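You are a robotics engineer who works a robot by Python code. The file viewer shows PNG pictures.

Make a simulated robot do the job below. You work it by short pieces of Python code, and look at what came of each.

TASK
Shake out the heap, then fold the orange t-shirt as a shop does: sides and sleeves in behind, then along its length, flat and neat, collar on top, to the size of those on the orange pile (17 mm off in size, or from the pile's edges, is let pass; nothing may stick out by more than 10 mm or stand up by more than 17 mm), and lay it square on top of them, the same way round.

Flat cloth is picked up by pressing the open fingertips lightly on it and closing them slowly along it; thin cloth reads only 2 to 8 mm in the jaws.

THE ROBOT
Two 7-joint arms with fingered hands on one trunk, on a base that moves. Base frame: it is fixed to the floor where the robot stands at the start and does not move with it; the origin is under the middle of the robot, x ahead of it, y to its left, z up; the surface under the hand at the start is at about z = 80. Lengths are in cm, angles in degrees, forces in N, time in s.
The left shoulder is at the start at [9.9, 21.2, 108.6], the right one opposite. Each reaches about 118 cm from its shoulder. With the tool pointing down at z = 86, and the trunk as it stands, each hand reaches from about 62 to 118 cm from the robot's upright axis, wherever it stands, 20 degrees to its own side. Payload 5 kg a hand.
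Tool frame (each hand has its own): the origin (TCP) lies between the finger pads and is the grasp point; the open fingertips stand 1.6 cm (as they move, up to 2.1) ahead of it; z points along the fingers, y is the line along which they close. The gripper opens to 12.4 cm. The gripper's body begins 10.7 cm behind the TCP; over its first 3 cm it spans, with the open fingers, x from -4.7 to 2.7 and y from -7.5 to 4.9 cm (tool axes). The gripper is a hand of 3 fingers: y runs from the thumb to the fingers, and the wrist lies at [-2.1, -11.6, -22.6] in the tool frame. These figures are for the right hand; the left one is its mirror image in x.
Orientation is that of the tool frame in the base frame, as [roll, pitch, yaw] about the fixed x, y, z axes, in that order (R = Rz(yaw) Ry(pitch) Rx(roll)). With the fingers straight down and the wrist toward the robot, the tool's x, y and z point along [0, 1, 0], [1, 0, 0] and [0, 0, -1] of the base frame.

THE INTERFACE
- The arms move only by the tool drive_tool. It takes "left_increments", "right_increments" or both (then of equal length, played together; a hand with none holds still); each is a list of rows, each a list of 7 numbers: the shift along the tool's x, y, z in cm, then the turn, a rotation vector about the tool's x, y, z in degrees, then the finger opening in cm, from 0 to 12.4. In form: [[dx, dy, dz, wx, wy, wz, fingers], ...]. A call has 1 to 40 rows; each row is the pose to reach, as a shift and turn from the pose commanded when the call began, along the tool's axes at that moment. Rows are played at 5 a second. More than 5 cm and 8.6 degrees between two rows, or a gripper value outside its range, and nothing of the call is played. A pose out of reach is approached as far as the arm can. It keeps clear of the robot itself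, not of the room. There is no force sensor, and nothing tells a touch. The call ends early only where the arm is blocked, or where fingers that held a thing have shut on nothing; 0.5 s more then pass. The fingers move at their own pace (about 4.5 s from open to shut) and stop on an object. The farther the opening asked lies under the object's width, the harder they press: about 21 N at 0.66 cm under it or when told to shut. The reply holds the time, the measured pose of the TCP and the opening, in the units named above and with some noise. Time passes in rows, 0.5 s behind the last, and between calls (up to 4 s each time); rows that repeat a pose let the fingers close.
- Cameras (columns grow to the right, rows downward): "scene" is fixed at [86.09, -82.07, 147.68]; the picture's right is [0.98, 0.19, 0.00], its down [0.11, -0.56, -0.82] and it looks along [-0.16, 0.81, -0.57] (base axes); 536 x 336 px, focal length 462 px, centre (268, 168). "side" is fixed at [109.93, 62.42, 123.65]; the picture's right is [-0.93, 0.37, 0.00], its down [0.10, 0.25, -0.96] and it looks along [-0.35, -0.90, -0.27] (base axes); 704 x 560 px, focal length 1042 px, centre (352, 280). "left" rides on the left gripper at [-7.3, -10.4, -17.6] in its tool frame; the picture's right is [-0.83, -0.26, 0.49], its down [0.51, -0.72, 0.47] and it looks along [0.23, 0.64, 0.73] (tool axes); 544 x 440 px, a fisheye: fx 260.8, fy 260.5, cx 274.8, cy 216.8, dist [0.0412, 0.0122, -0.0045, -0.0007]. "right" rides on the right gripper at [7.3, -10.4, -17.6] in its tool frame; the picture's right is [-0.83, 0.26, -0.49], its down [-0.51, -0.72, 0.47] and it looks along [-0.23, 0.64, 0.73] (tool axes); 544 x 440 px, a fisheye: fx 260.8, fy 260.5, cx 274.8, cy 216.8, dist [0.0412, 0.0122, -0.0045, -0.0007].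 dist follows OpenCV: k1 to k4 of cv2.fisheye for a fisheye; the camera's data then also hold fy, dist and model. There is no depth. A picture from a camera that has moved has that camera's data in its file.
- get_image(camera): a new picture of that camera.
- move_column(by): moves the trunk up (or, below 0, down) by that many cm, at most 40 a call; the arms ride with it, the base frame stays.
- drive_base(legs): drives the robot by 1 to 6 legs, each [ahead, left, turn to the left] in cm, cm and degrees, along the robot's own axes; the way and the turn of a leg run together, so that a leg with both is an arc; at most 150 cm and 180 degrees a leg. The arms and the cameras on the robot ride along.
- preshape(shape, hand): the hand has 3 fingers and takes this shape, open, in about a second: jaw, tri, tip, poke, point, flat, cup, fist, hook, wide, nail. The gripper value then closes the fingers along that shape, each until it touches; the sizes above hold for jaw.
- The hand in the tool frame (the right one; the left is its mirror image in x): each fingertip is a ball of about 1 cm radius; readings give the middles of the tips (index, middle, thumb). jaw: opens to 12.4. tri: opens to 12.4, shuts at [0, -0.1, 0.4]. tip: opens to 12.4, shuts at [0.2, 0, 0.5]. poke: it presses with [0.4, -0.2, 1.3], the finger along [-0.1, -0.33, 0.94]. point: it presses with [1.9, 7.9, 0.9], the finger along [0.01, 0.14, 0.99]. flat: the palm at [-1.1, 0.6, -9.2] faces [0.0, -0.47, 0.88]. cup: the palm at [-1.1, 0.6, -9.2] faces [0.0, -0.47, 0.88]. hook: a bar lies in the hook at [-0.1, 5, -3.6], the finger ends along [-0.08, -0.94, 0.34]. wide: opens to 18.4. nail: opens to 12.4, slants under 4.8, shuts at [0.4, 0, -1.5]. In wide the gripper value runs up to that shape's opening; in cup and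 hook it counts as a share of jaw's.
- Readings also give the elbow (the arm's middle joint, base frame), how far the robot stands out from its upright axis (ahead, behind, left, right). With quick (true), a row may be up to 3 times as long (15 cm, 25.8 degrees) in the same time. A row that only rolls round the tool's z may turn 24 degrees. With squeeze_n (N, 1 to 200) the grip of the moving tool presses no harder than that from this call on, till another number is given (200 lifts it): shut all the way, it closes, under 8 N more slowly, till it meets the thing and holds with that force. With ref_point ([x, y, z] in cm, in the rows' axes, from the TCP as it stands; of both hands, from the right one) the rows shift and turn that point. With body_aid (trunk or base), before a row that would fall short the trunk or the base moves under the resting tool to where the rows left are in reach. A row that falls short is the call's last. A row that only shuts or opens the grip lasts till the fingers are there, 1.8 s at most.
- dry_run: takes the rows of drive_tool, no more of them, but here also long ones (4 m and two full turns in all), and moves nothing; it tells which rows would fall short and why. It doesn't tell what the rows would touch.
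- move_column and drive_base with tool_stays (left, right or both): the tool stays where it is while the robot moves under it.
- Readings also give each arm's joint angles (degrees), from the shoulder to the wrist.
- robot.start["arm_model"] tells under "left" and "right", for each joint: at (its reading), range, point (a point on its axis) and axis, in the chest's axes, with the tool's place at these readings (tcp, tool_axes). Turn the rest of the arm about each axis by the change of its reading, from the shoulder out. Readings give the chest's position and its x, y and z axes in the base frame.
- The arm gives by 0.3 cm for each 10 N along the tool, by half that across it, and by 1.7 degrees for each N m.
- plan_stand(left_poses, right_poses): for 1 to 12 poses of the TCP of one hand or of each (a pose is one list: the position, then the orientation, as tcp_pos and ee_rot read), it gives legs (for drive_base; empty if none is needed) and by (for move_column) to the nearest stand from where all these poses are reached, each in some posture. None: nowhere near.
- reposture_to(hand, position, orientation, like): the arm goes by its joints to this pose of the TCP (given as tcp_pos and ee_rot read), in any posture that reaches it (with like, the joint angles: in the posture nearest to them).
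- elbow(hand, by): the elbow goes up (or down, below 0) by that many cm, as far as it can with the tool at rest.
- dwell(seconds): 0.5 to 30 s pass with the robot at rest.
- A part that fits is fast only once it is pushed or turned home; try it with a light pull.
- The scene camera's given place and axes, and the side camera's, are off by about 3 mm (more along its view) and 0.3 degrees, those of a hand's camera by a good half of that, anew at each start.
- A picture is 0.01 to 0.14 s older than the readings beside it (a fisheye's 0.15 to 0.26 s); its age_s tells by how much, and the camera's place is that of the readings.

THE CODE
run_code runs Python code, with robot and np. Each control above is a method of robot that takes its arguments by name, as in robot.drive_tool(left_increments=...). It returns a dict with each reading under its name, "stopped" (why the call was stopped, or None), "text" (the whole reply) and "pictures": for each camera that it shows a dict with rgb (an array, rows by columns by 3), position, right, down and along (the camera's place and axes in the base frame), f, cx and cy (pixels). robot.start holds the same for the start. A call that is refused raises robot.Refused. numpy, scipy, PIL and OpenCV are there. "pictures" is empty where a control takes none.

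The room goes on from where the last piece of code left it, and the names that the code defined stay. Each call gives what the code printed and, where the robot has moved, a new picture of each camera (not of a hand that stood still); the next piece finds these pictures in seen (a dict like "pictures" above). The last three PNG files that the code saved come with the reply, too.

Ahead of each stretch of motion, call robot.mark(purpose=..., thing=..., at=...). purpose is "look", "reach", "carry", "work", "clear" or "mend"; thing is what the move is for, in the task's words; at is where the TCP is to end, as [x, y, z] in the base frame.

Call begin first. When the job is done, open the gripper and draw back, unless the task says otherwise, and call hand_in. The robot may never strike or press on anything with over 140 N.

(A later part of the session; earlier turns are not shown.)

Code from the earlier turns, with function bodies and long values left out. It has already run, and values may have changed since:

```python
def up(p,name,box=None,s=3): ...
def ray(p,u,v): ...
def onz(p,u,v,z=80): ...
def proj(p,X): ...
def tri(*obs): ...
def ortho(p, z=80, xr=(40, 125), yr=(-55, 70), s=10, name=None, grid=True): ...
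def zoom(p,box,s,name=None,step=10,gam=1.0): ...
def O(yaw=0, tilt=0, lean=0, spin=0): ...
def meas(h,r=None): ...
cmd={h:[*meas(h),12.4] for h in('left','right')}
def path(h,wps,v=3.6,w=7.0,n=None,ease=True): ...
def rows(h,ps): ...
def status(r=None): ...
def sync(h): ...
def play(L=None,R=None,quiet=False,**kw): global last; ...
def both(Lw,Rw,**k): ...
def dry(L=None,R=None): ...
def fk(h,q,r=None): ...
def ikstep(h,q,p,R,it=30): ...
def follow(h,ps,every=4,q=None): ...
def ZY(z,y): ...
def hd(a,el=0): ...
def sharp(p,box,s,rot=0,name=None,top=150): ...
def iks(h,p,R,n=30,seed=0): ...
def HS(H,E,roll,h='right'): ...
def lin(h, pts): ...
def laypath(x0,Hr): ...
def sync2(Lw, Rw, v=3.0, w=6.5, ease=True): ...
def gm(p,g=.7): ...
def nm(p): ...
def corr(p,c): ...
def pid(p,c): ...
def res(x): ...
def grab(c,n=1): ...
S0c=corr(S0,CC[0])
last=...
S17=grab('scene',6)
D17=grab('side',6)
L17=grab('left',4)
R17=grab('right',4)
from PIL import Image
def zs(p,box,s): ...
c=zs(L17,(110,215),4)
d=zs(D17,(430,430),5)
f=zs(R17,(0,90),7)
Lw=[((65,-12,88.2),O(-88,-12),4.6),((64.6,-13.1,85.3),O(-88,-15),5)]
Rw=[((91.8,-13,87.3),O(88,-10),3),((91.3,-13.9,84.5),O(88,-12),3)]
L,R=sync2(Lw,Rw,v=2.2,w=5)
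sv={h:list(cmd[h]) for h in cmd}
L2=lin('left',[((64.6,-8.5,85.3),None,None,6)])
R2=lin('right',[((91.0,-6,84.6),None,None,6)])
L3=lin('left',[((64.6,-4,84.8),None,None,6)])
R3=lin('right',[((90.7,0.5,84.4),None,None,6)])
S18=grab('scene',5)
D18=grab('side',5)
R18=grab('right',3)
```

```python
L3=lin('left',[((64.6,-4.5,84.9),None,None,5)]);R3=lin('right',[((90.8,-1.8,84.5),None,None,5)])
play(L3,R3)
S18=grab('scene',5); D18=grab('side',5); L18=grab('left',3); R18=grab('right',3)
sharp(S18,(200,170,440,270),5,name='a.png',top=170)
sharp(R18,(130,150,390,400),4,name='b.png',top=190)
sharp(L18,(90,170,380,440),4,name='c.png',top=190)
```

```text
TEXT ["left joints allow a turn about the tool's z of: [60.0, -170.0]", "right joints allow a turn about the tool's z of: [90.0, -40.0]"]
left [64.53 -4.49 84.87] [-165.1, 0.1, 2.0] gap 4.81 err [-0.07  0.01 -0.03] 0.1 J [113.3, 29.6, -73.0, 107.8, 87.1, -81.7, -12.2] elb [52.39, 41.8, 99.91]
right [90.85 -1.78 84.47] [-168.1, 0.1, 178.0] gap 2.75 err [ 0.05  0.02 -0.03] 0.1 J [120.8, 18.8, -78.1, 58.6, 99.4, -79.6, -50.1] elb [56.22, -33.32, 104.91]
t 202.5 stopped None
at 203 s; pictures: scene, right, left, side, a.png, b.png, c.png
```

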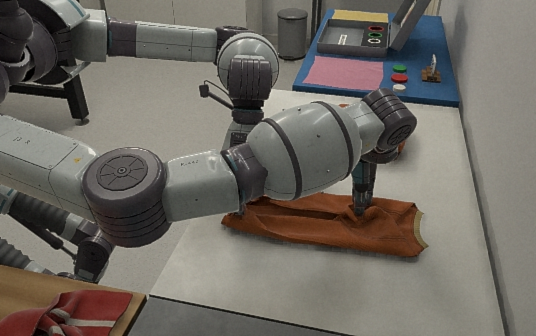

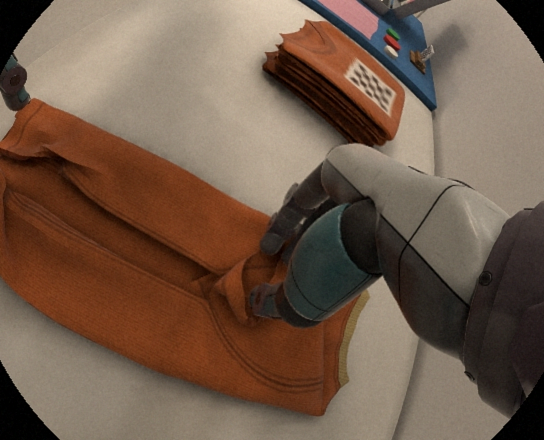

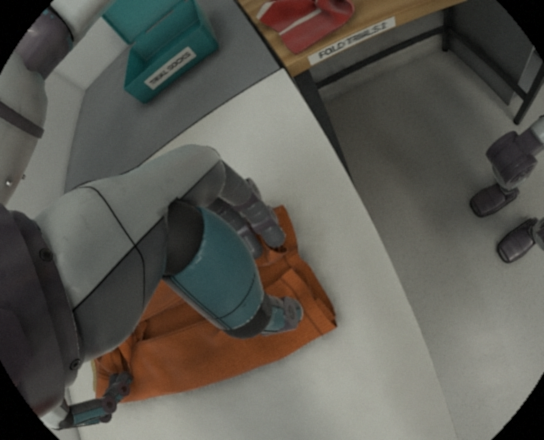

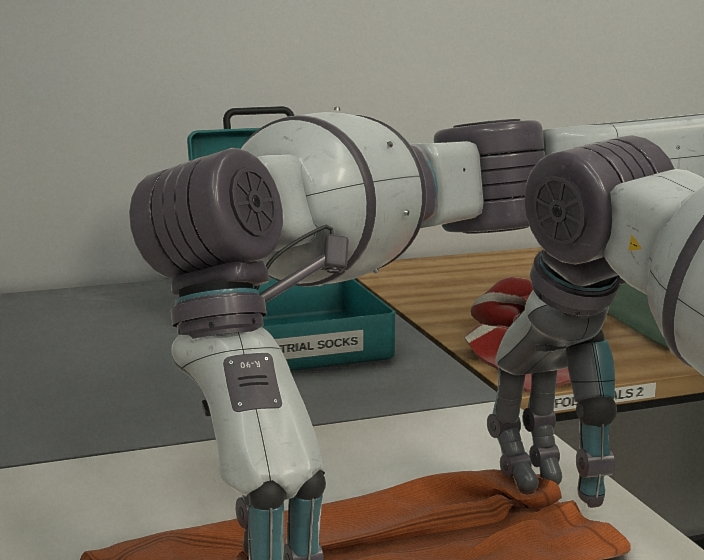

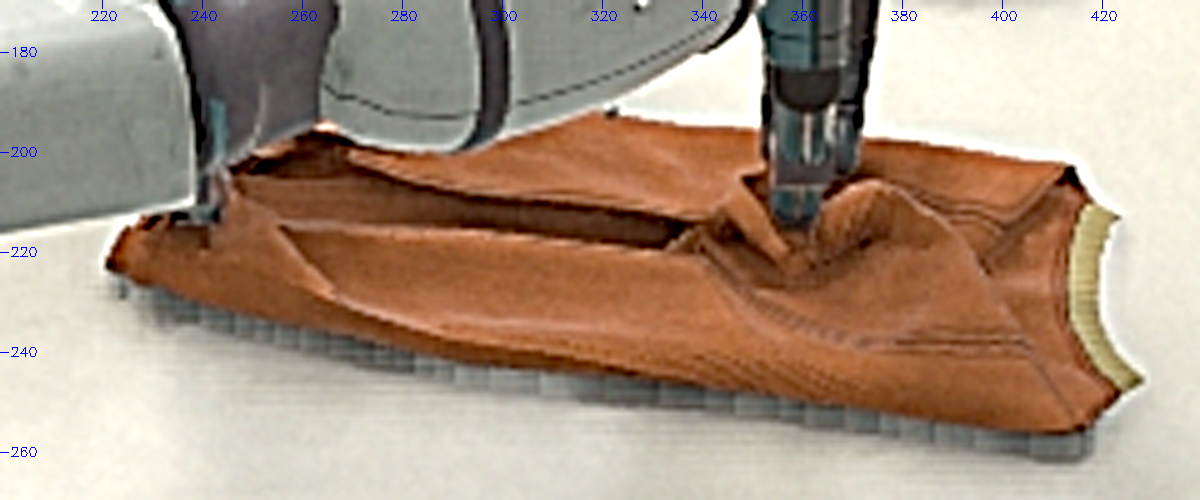

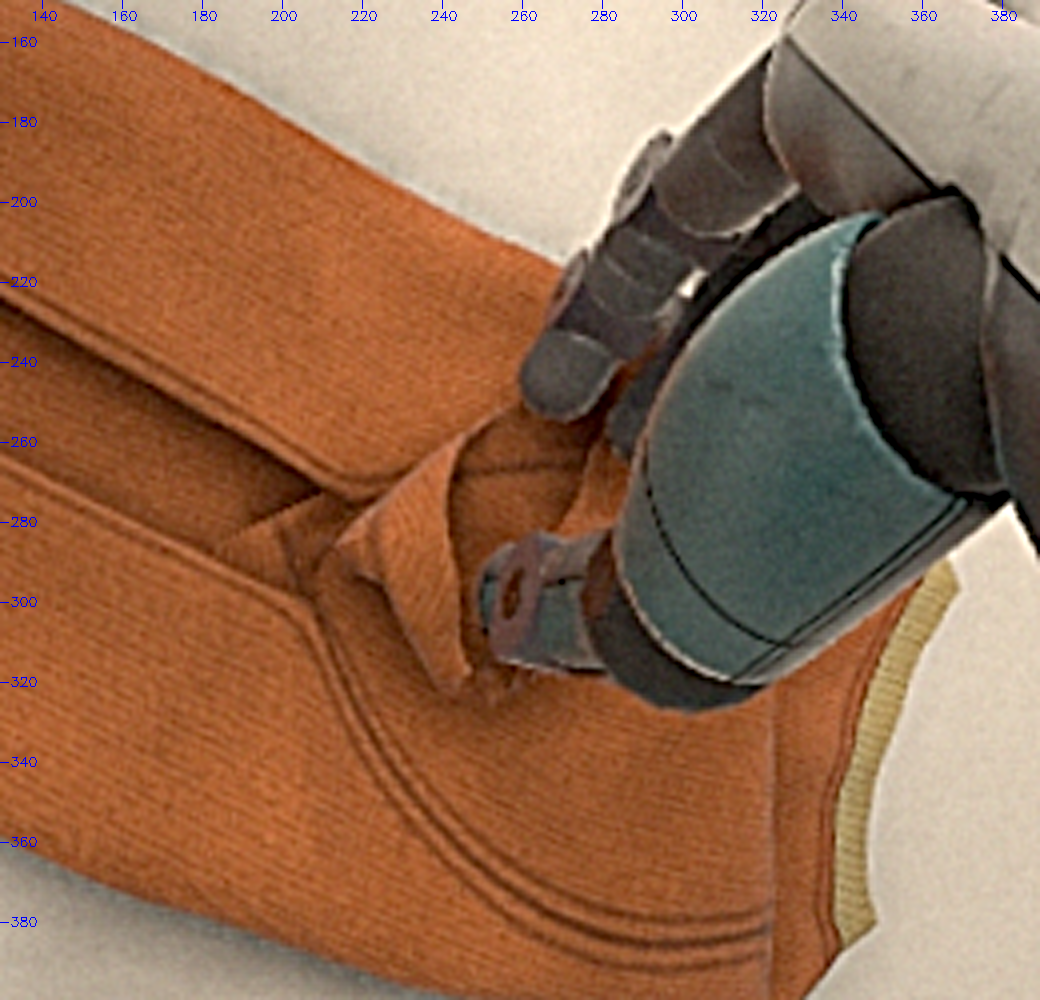

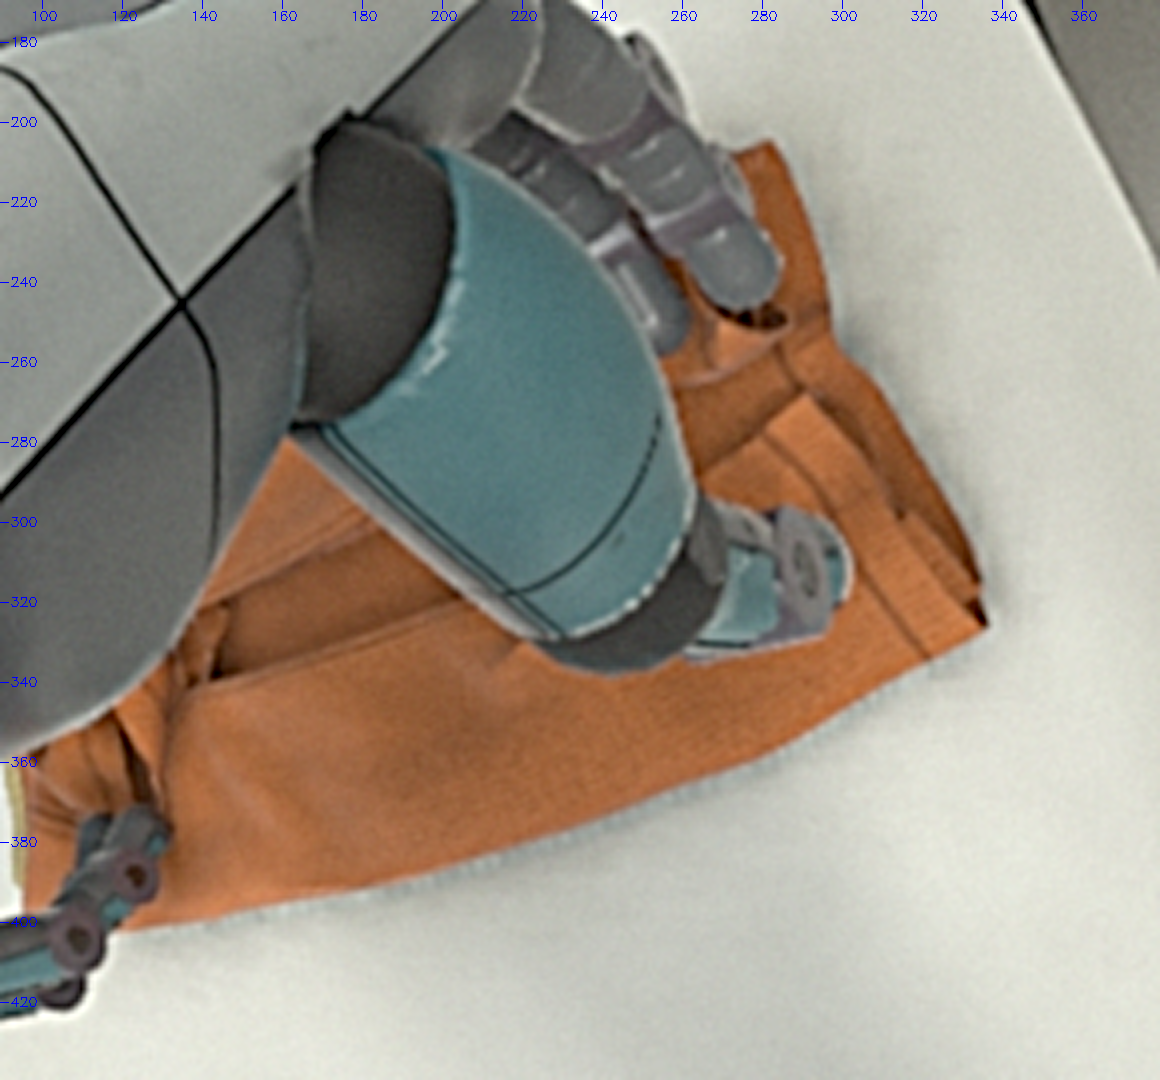

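```python
ortho(gm(S18),81.5,(57,108),(-18,10),18,'a.png')
a=zs(S18,(200,170),5);b=zs(R18,(130,150),4);c=zs(L18,(90,170),4)
print('V',*tri(a(790,270),b(485,690)))
print('A',*tri(a(715,200),b(338,545)))
print('lip',*tri(a(745,178),b(455,445)))
print('hemcorner',*tri(a(108,263),c(772,142)))
sharp(D18,(400,420,660,560),4,name='c.png',top=190)
sharp(S18,(325,185,425,250),11,name='b.png',top=150)
```

```text
V [91.02 -6.33 82.18] [0.15, 0.15]
A [87.07 -4.99 84.19] [0.39, 0.39]
lip [88.48 -1.84 83.07] [0.2, 0.2]
hemcorner [ 62.27 -11.1   81.84] [0.02, 0.02]
at 203 s; pictures: a.png, c.png, b.png
```

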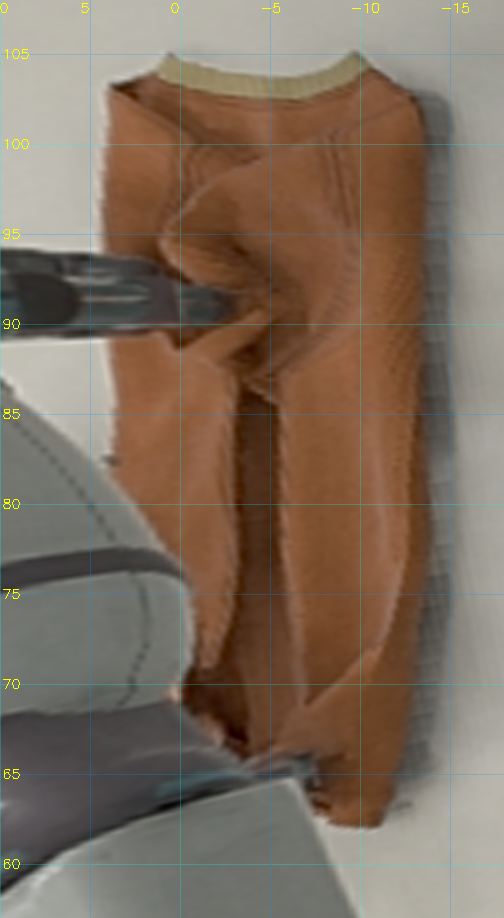

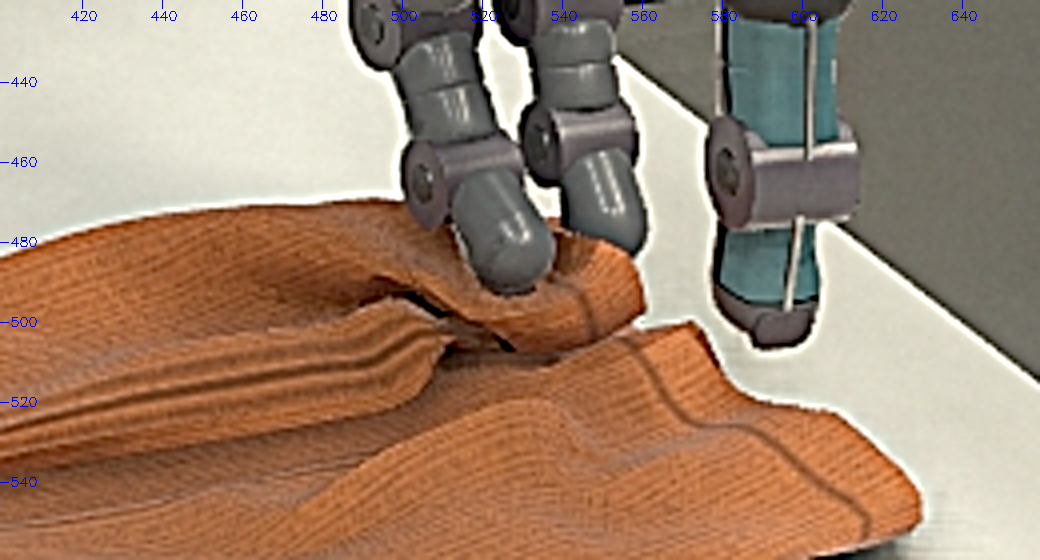

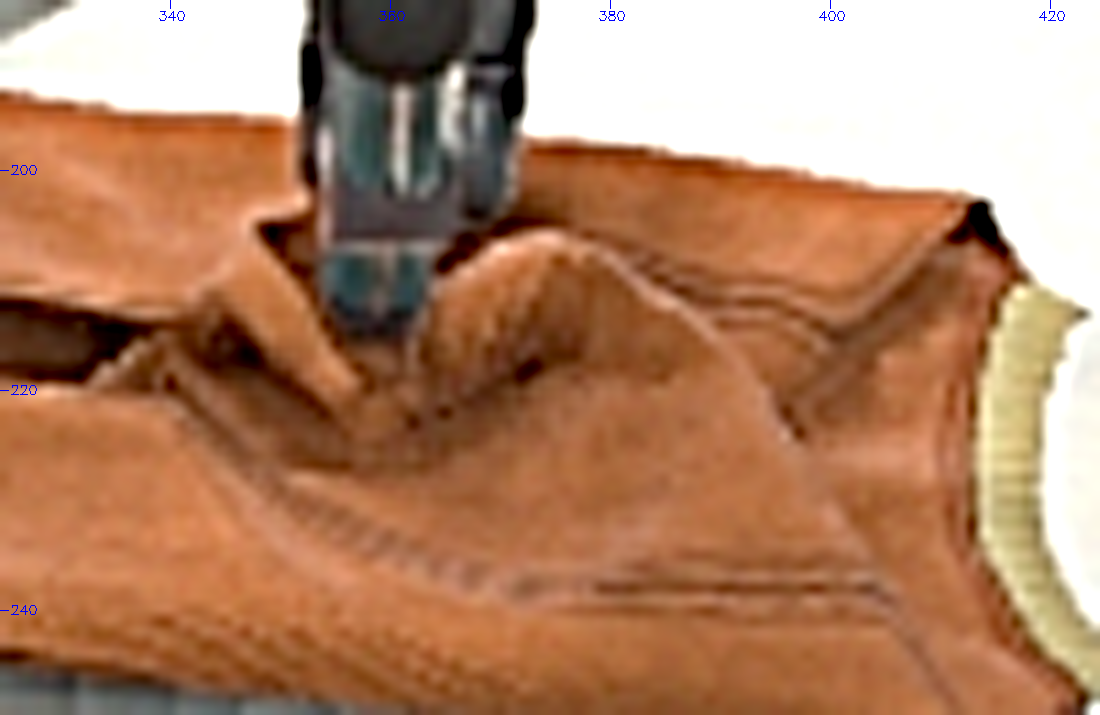

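```python
robot.mark(purpose='work',thing='orange t-shirt: smooth the right cuff flat',at=[90.6,0.3,84])
R=path('right',[((90.8,-1.5,87.0),None,None),((90.7,-7,88),None,None),((90.6,-11.3,86.2),None,None),((90.6,-11.6,83.95),None,None)],v=2.4)
L=path('left',[((64.6,-5.0,87.5),None,None),((65,-5.5,90),O(-88,-8),4)],n=len(R))
play(L,R,quiet=True)
R=lin('right',[((90.6,-5.5,84.0),None,None,6)])
play(None,R)
S19=grab('scene',5); D19=grab('side',5); L19=grab('left',3); R19=grab('right',3)
sharp(S19,(200,170,440,270),5,name='a.png',top=170)
sharp(R19,(130,150,390,400),4,name='b.png',top=190)
sharp(D19,(400,420,660,560),4,name='c.png',top=190)
```

```text
TEXT ["left joints allow a turn about the tool's z of: [160.0, -200.0]", "right joints allow a turn about the tool's z of: [140.0, -50.0]"]
TEXT ["right joints allow a turn about the tool's z of: [100.0, -50.0]"]
left [64.92 -5.46 89.97] [-171.7, -0.1, 1.9] gap 4.16 err [-0.08  0.04 -0.03] 0.3 J [114.3, 30.5, -68.7, 108.0, 91.0, -79.6, -13.0] elb [52.19, 42.6, 101.0]
right [90.58 -5.41 83.98] [-168.1, 0.0, 178.1] gap 2.75 err [-0.02  0.09 -0.02] 0.1 J [120.5, 22.3, -78.4, 60.7, 100.2, -79.6, -51.5] elb [55.4, -36.12, 104.71]
t 206.4 stopped None
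at 206 s; pictures: scene, right, left, side, a.png, b.png, c.png
```

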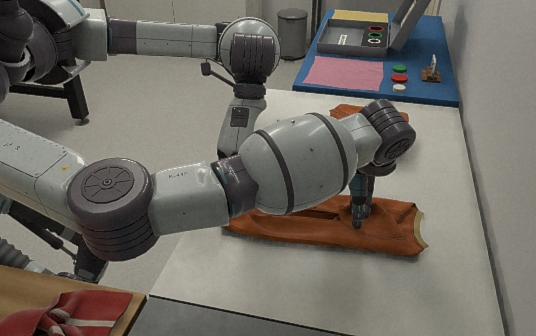

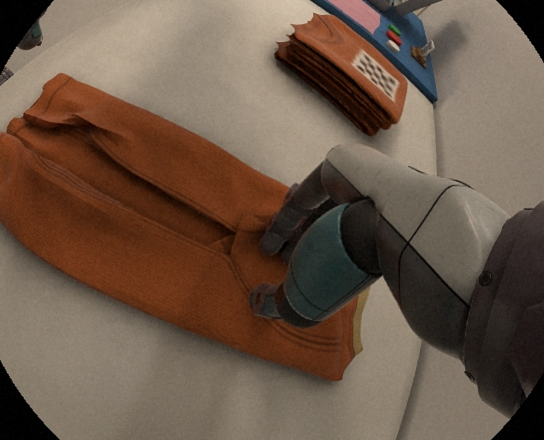

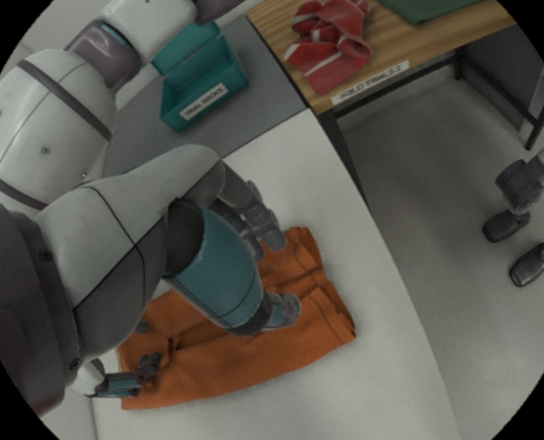

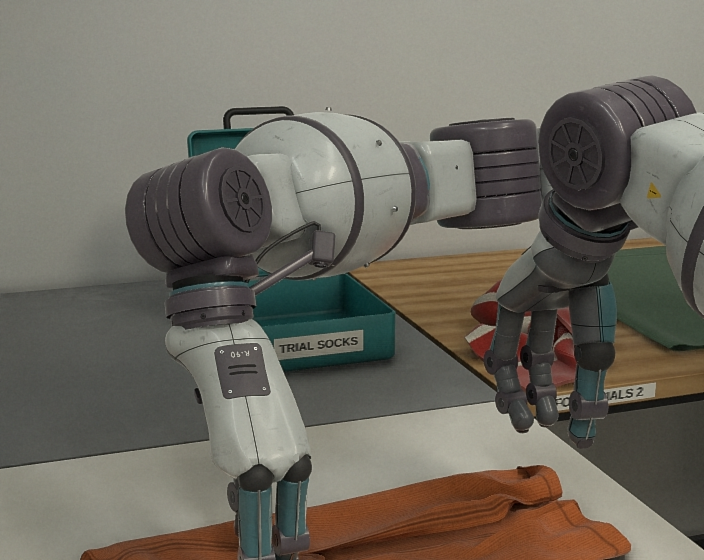

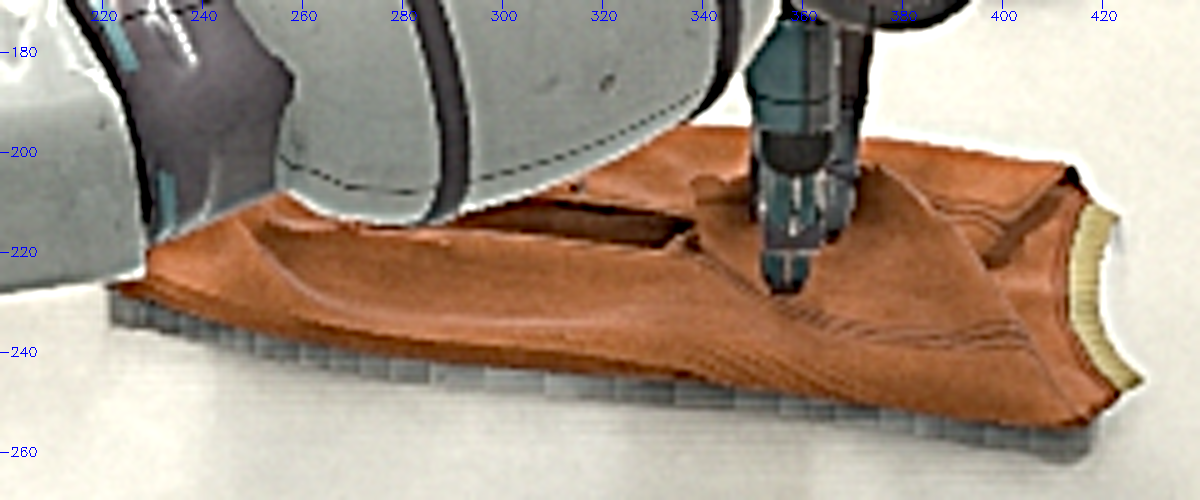

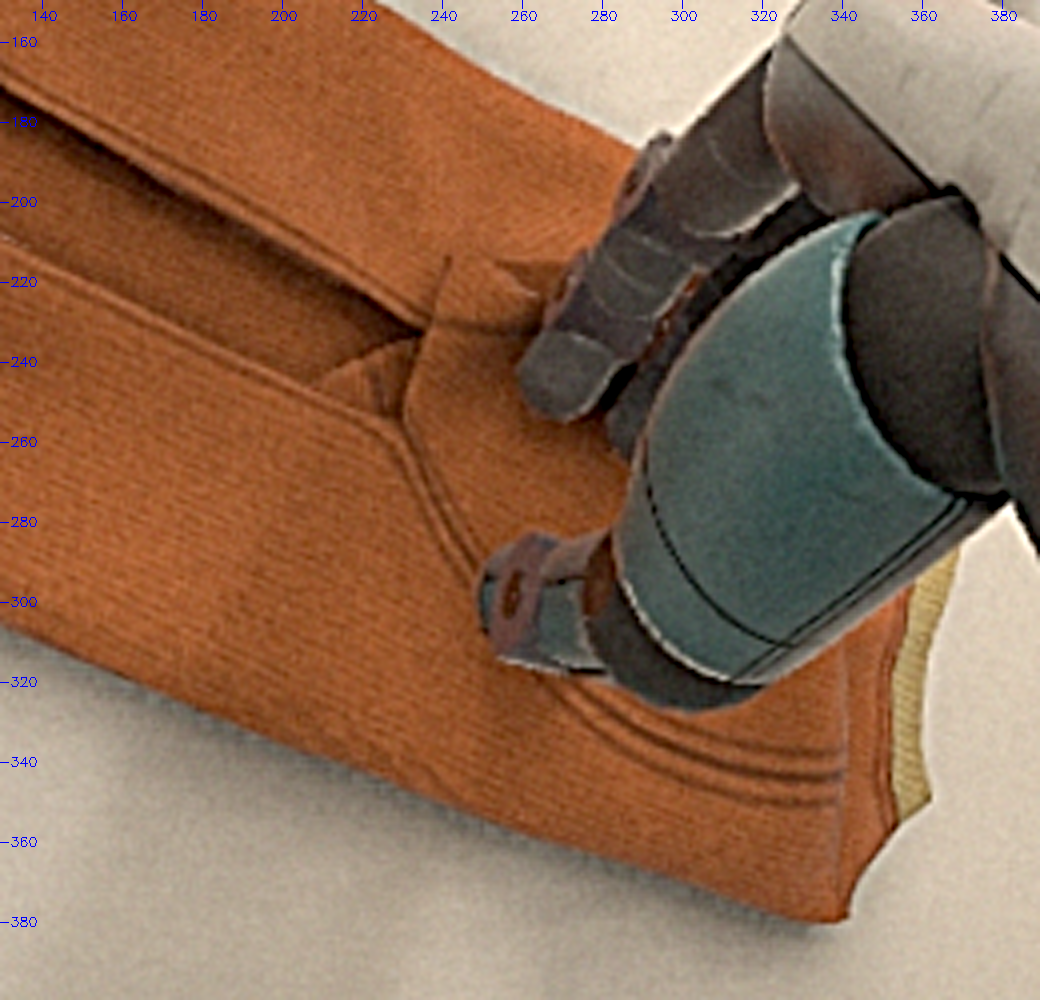

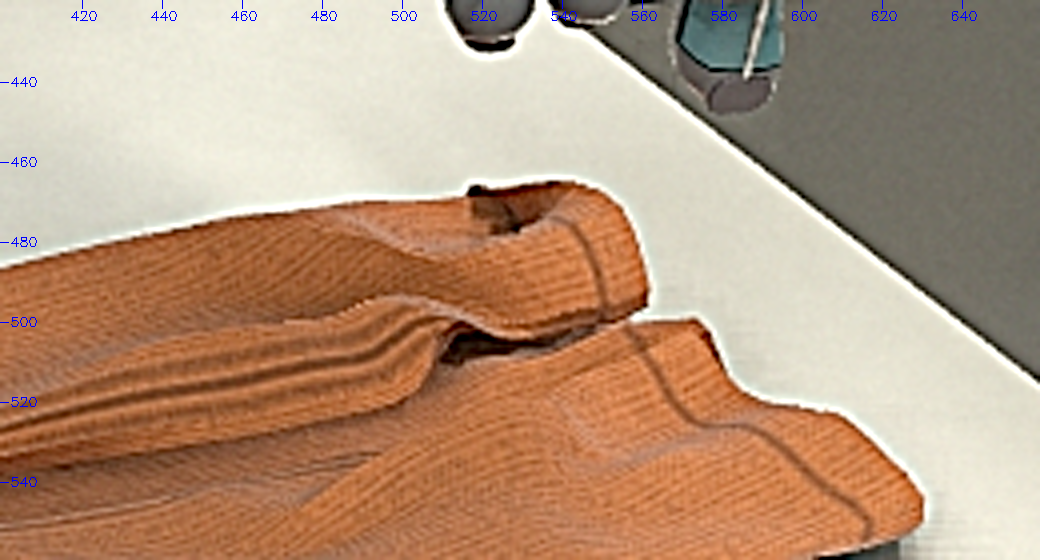

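```python
sharp(R19,(265,5,425,145),7,name='a.png',top=190)
sharp(S0c,(315,95,415,165),10,name='b.png',top=170)
sharp(L19,(230,205,380,365),6,name='c.png',top=190)
print(robot.start['arm_model']['right'] if 0 else '')
```

```text
at 206 s; pictures: a.png, b.png, c.png
```

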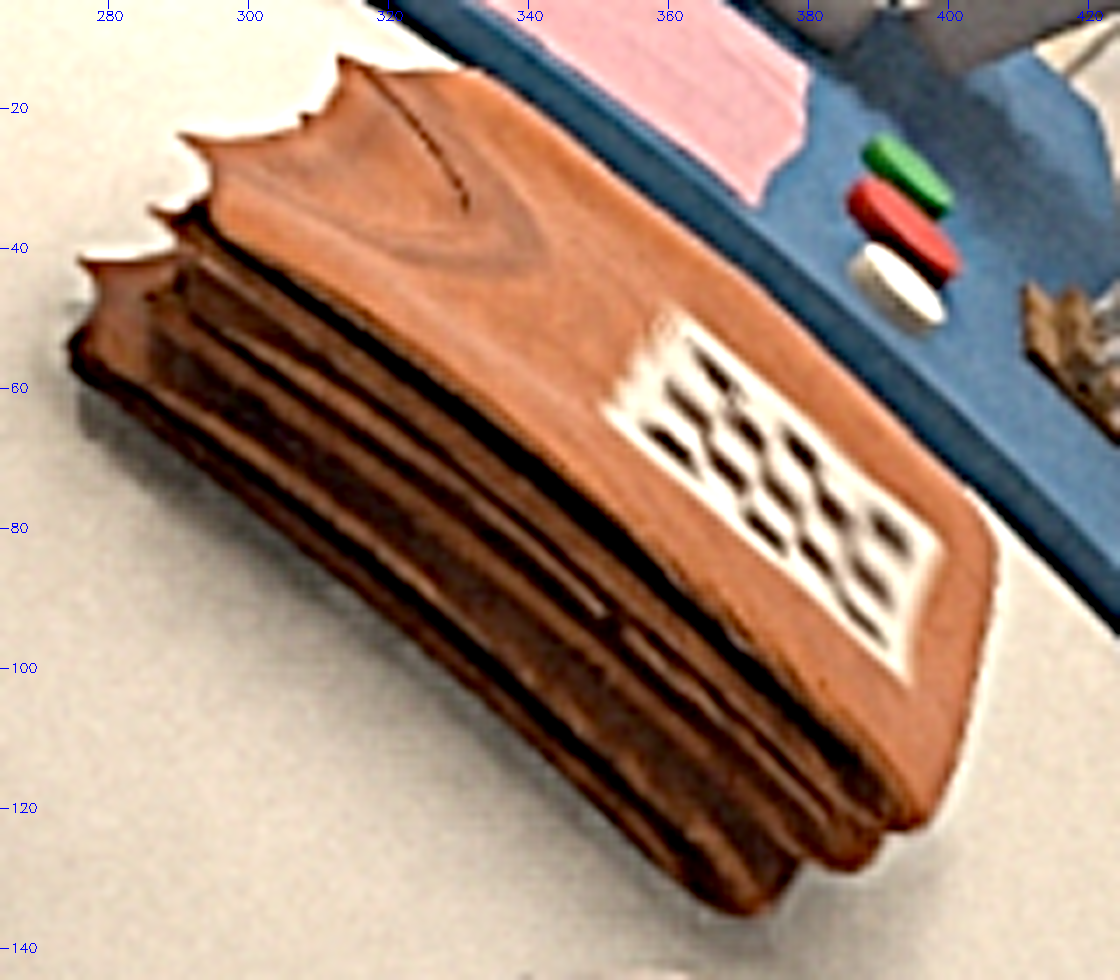

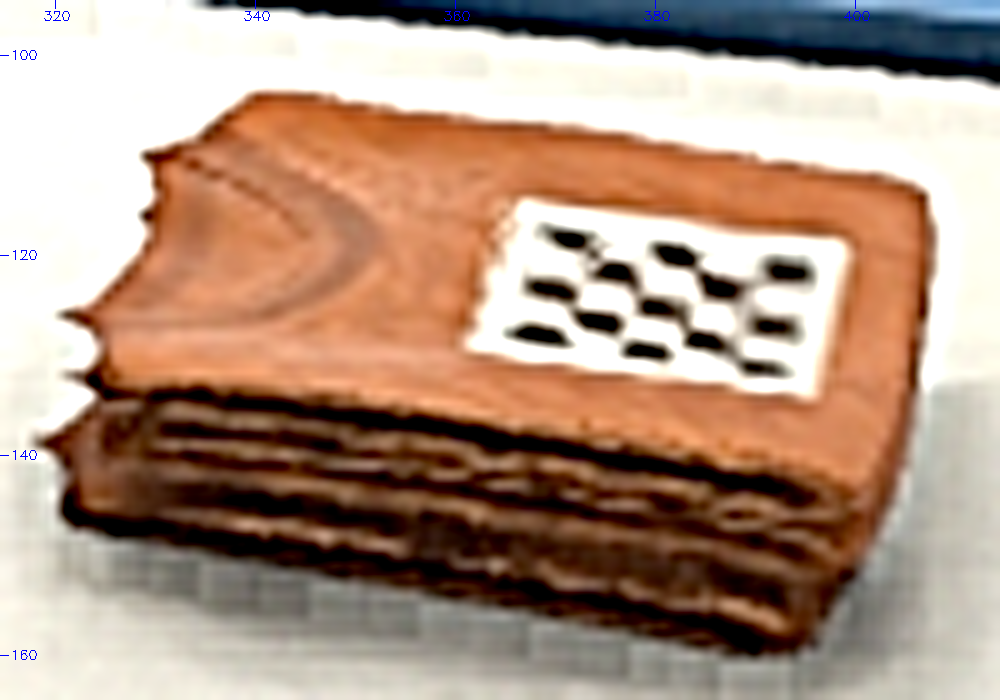

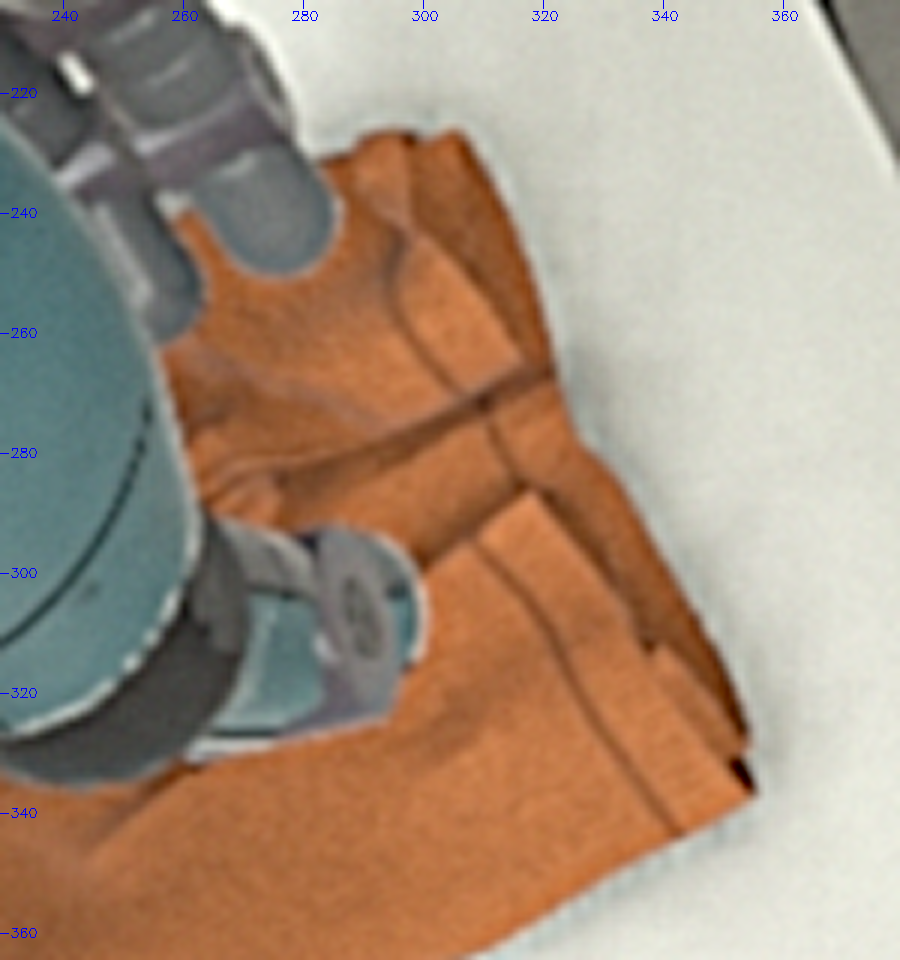

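```python
def OO(h,yaw,tilt,lean):
    s=1 if h=='right' else -1
    return O(s*yaw,tilt,s*lean)
def camp(h,p,R): return np.array(p)+R.apply([7.3 if h=='right' else -7.3,-10.4,-17.6])
sv={h:list(cmd[h]) for h in cmd}
Lw=[((65,-4.5,90),O(-82,-7,-1),4),((64,-1,89.5),O(-45,0,-5),4.2),((63,0.8,86),OO('left',12,7,9),4.2)]
Rw=[((90.4,-3.8,86.3),O(86,-11),3),((78,-8,90),O(48,-2,5),3.8),((63,-10.3,86),OO('right',12,7,9),4.2)]
L,R=sync2(Lw,Rw,v=3.4,w=6.8)
print(len(L),min(np.linalg.norm(camp('left',*l[:2])-camp('right',*r[:2])) for l,r in zip(L,R)))
cmd['left']=list(L[-1]);cmd['right']=list(R[-1])
L2,R2=sync2([((63,.8,82.3),None,None),((66,.3,90),OO('left',10,5,10),None),((82,.3,97),OO('left',8,0,12),None),((97,.3,90),OO('left',6,-5,13),None),((101,.3,83),OO('left',5,-7,13),None)],
 [((63,-10.3,82.5),None,None),((66,-10,90),OO('right',10,5,10),None),((82,-10,97),OO('right',8,0,12),None),((97,-10,90),OO('right',6,-5,13),None),((101,-10,83),OO('right',5,-7,13),None)],v=3.5)
cmd.update(sv)
r=dry(L+L2,R+R2);follow('left',L+L2,4);follow('right',R+R2,4)
print([round(np.linalg.norm(camp('left',*l[:2])-camp('right',*r[:2])),1) for l,r in zip(L2,R2)])
```

```text
15 7.612148578183462
every row is in reach
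left fingertips at the last pose, as now bent (base frame): [[103.8, -1.0, 82.3], [104.0, 1.5, 81.8], [97.9, 0.5, 83.1]]
right fingertips at the last pose, as now bent (base frame): [[103.2, -8.8, 82.4], [103.5, -11.2, 81.8], [98.4, -10.1, 82.9]]
0 [65.   -5.27 90.  ] [114.  31. -68. 108.  91. -79. -12.] 0.0 elb [ 52.01  42.96 100.86] wr [ 66.73   3.25 113.9 ]
4 [64.67 -2.56 89.88] [112.  38. -67. 116.  82. -74.  11.] 0.0 elb [ 48.87  47.98 100.22] wr [ 63.04   7.98 112.97]
8 [63.86 -0.67 89.3 ] [110.  43. -67. 125.  66. -73.  41.] 0.0 elb [46.04 51.42 99.29] wr [ 57.39  10.31 111.31]
12 [63.15  0.62 86.7 ] [105.  44. -69. 134.  46. -81.  69.] 0.0 elb [44.58 52.15 96.51] wr [ 51.4    9.72 107.35]
16 [63.   0.8 82.7] [101.  44. -71. 134.  38. -81.  75.] 0.0 elb [43.63 52.11 94.  ] wr [ 50.32   9.25 103.06]
20 [68.33  0.3  92.09] [110.  40. -65. 126.  52. -86.  71.] 0.0 elb [47.41 49.63 99.07] wr [ 56.48   8.56 113.02]
24 [81.28  0.3  96.98] [115.  33. -63. 103.  60. -83.  59.] 0.0 elb [ 51.17  44.91 102.26] wr [ 70.68   8.61 118.55]
28 [93.85  0.3  92.52] [116.  25. -65.  78.  61. -76.  47.] 0.0 elb [ 54.31  38.21 101.92] wr [ 84.55   8.46 114.75]
32 [100.76   0.3   83.66] [114.  17. -66.  59.  62. -69.  38.] 0.0 elb [55.81 32.17 99.72] wr [ 92.49   8.21 106.38]
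33 [101.    0.3  83. ] [113.  17. -66.  58.  62. -68.  38.] 0.0 elb [55.84 31.87 99.51] wr [ 92.78   8.19 105.74]
0 [90.59 -5.04 84.56] [121.  22. -78.  61. 100. -80. -51.] 0.0 elb [ 55.46 -35.91 105.  ] wr [ 92.44 -11.84 109.  ]
4 [86.16 -5.34 88.89] [122.  32. -77.  79.  97. -71. -23.] 0.0 elb [ 52.33 -43.47 105.9 ] wr [ 85.38 -14.73 112.52]
8 [76.03 -8.42 89.91] [121.  48. -79. 107.  83. -62.  18.] 0.0 elb [ 44.39 -54.46 106.21] wr [ 70.52 -19.2  112.28]
12 [ 65.36 -10.06  87.02] [117.  59. -80. 132.  54. -65.  64.] 0.0 elb [ 37.43 -60.25 104.55] wr [ 53.77 -19.2  107.75]
16 [ 63.   -10.3   82.88] [112.  60. -82. 137.  43. -67.  74.] 0.0 elb [ 36.26 -60.77 102.33] wr [ 50.32 -18.77 103.24]
20 [ 68.33 -10.    92.08] [121.  56. -78. 128.  60. -71.  69.] 0.0 elb [ 39.66 -58.75 106.56] wr [ 56.48 -18.27 113.01]
24 [ 81.28 -10.    96.98] [125.  46. -76. 105.  70. -71.  56.] 0.0 elb [ 45.47 -53.39 108.69] wr [ 70.68 -18.32 118.55]
28 [ 93.85 -10.    92.52] [123.  35. -78.  80.  73. -67.  44.] 0.0 elb [ 50.94 -46.03 107.22] wr [ 84.55 -18.17 114.75]
32 [100.76 -10.    83.66] [119.  27. -79.  62.  75. -62.  35.] 0.0 elb [ 53.96 -39.64 103.8 ] wr [ 92.49 -17.92 106.38]
33 [101. -10.  83.] [119.  26. -79.  61.  75. -62.  35.] 0.0 elb [ 54.06 -39.32 103.53] wr [ 92.77 -17.9  105.74]
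[np.float64(7.6), np.float64(7.6), np.float64(7.4), np.float64(6.7), np.float64(6.3), np.float64(6.3), np.float64(6.3), np.float64(6.3), np.float64(6.3), np.float64(6.3), np.float64(6.2), np.float64(6.1), np.float64(6.0), np.float64(6.0), np.float64(5.9), np.float64(5.7), np.float64(5.6), np.float64(5.5), np.float64(5.4)]
at 206 s; pictures: scene, side
```

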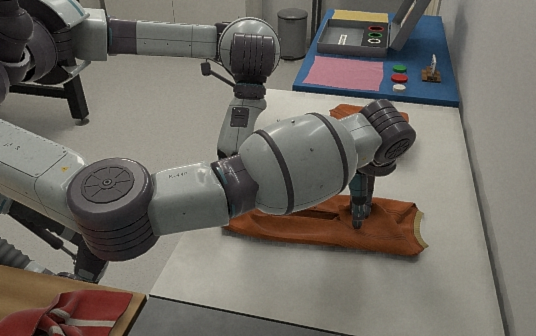

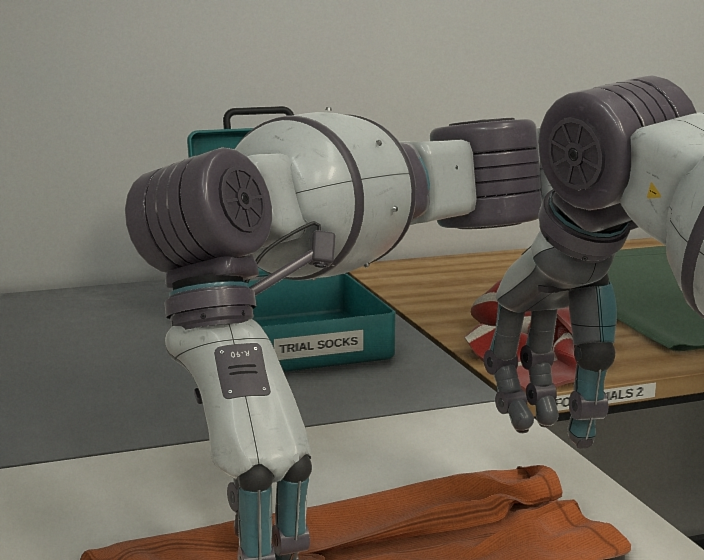

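```python
robot.mark(purpose='reach',thing='hem corners of the orange t-shirt',at=[63,-10.3,86])
play(L,R)
S20=grab('scene',5); D20=grab('side',5); L20=grab('left',4); R20=grab('right',4)
ortho(gm(S20),81.5,(57,108),(-18,10),18,'a.png')
A=ortho(gm(L20),81.7,(56,80),(-17,7),25);B=ortho(gm(R20),81.7,(56,80),(-17,7),25)
Image.fromarray(np.hstack([A,B])).save('b.png')
sharp(D20,(400,400,680,560),4,name='c.png',top=190)
```

```text
TEXT ["left joints allow a turn about the tool's z of: [240.0, -90.0]", "right joints allow a turn about the tool's z of: [100.0, -240.0]"]
left [62.99  0.8  86.04] [172.9, 9.0, 76.8] gap 4.26 err [-0.01  0.    0.04] 0.1 J [103.4, 43.7, -68.6, 134.7, 42.0, -83.7, 74.1] elb [44.4, 51.79, 95.5]
right [ 63.08 -10.29  85.97] [172.5, -9.1, 103.1] gap 4.01 err [ 0.08  0.01 -0.03] 0.4 J [113.8, 59.9, -79.8, 137.1, 47.2, -68.7, 73.2] elb [36.52, -60.79, 103.3]
t 209.9 stopped None
at 210 s; pictures: scene, right, left, side, a.png, b.png, c.png
```

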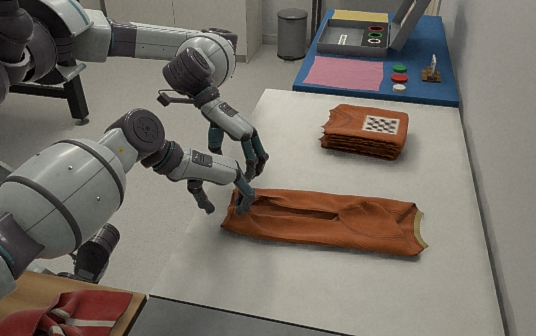

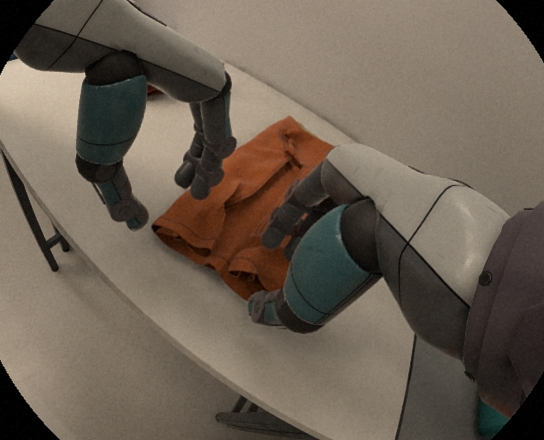

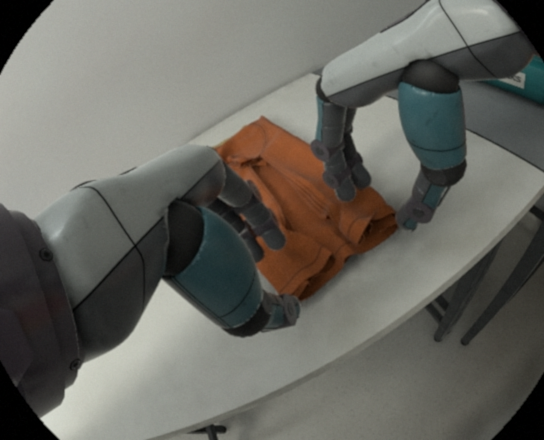

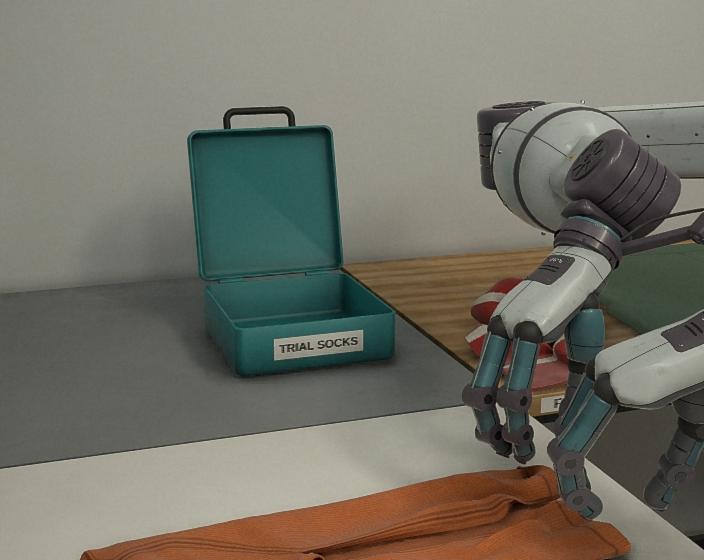

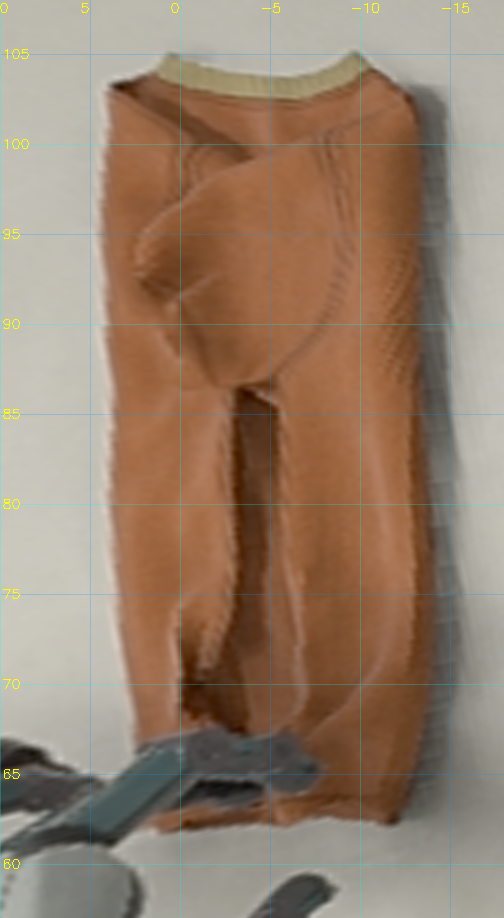

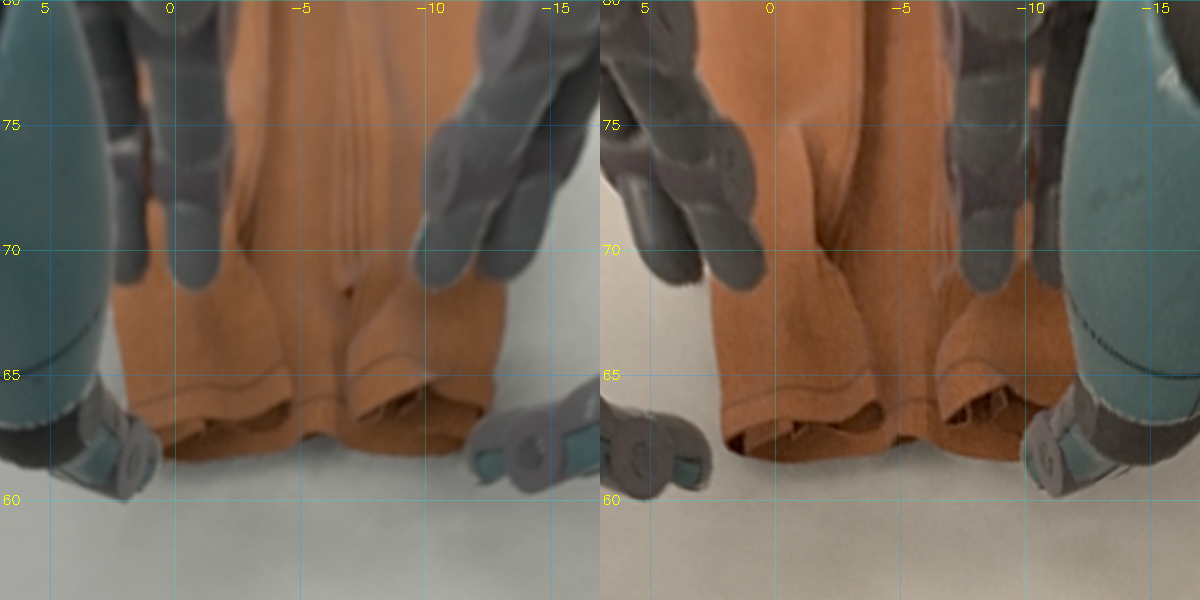

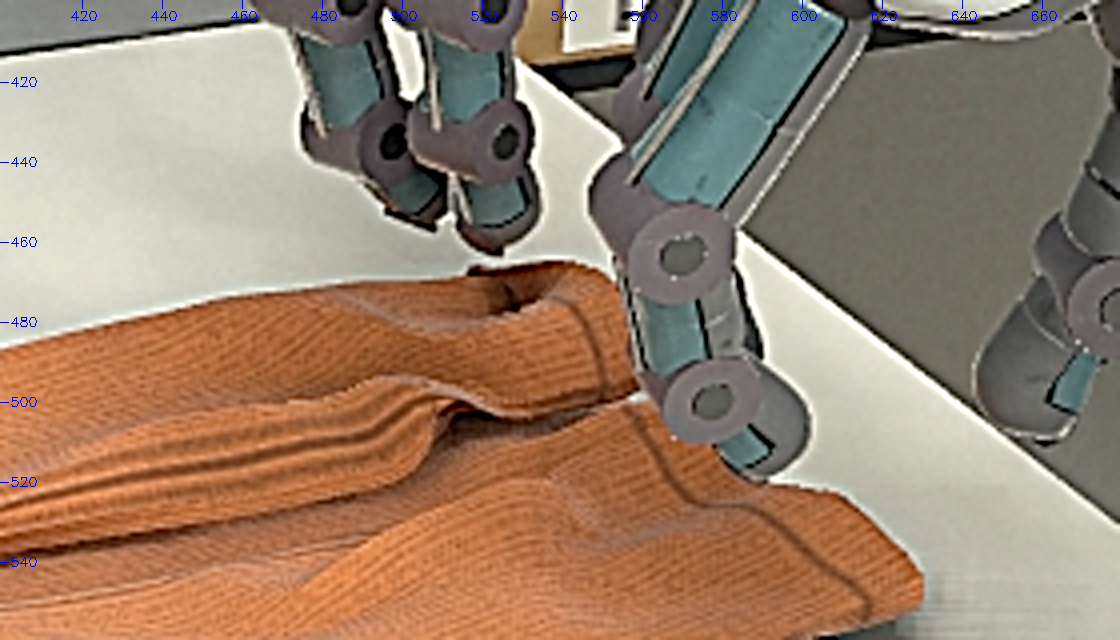

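```python
sharp(R20,(140,170,290,320),7,name='a.png',top=150)
sharp(L20,(260,170,410,320),7,name='b.png',top=150)
```

```text
at 210 s; pictures: a.png, b.png
```

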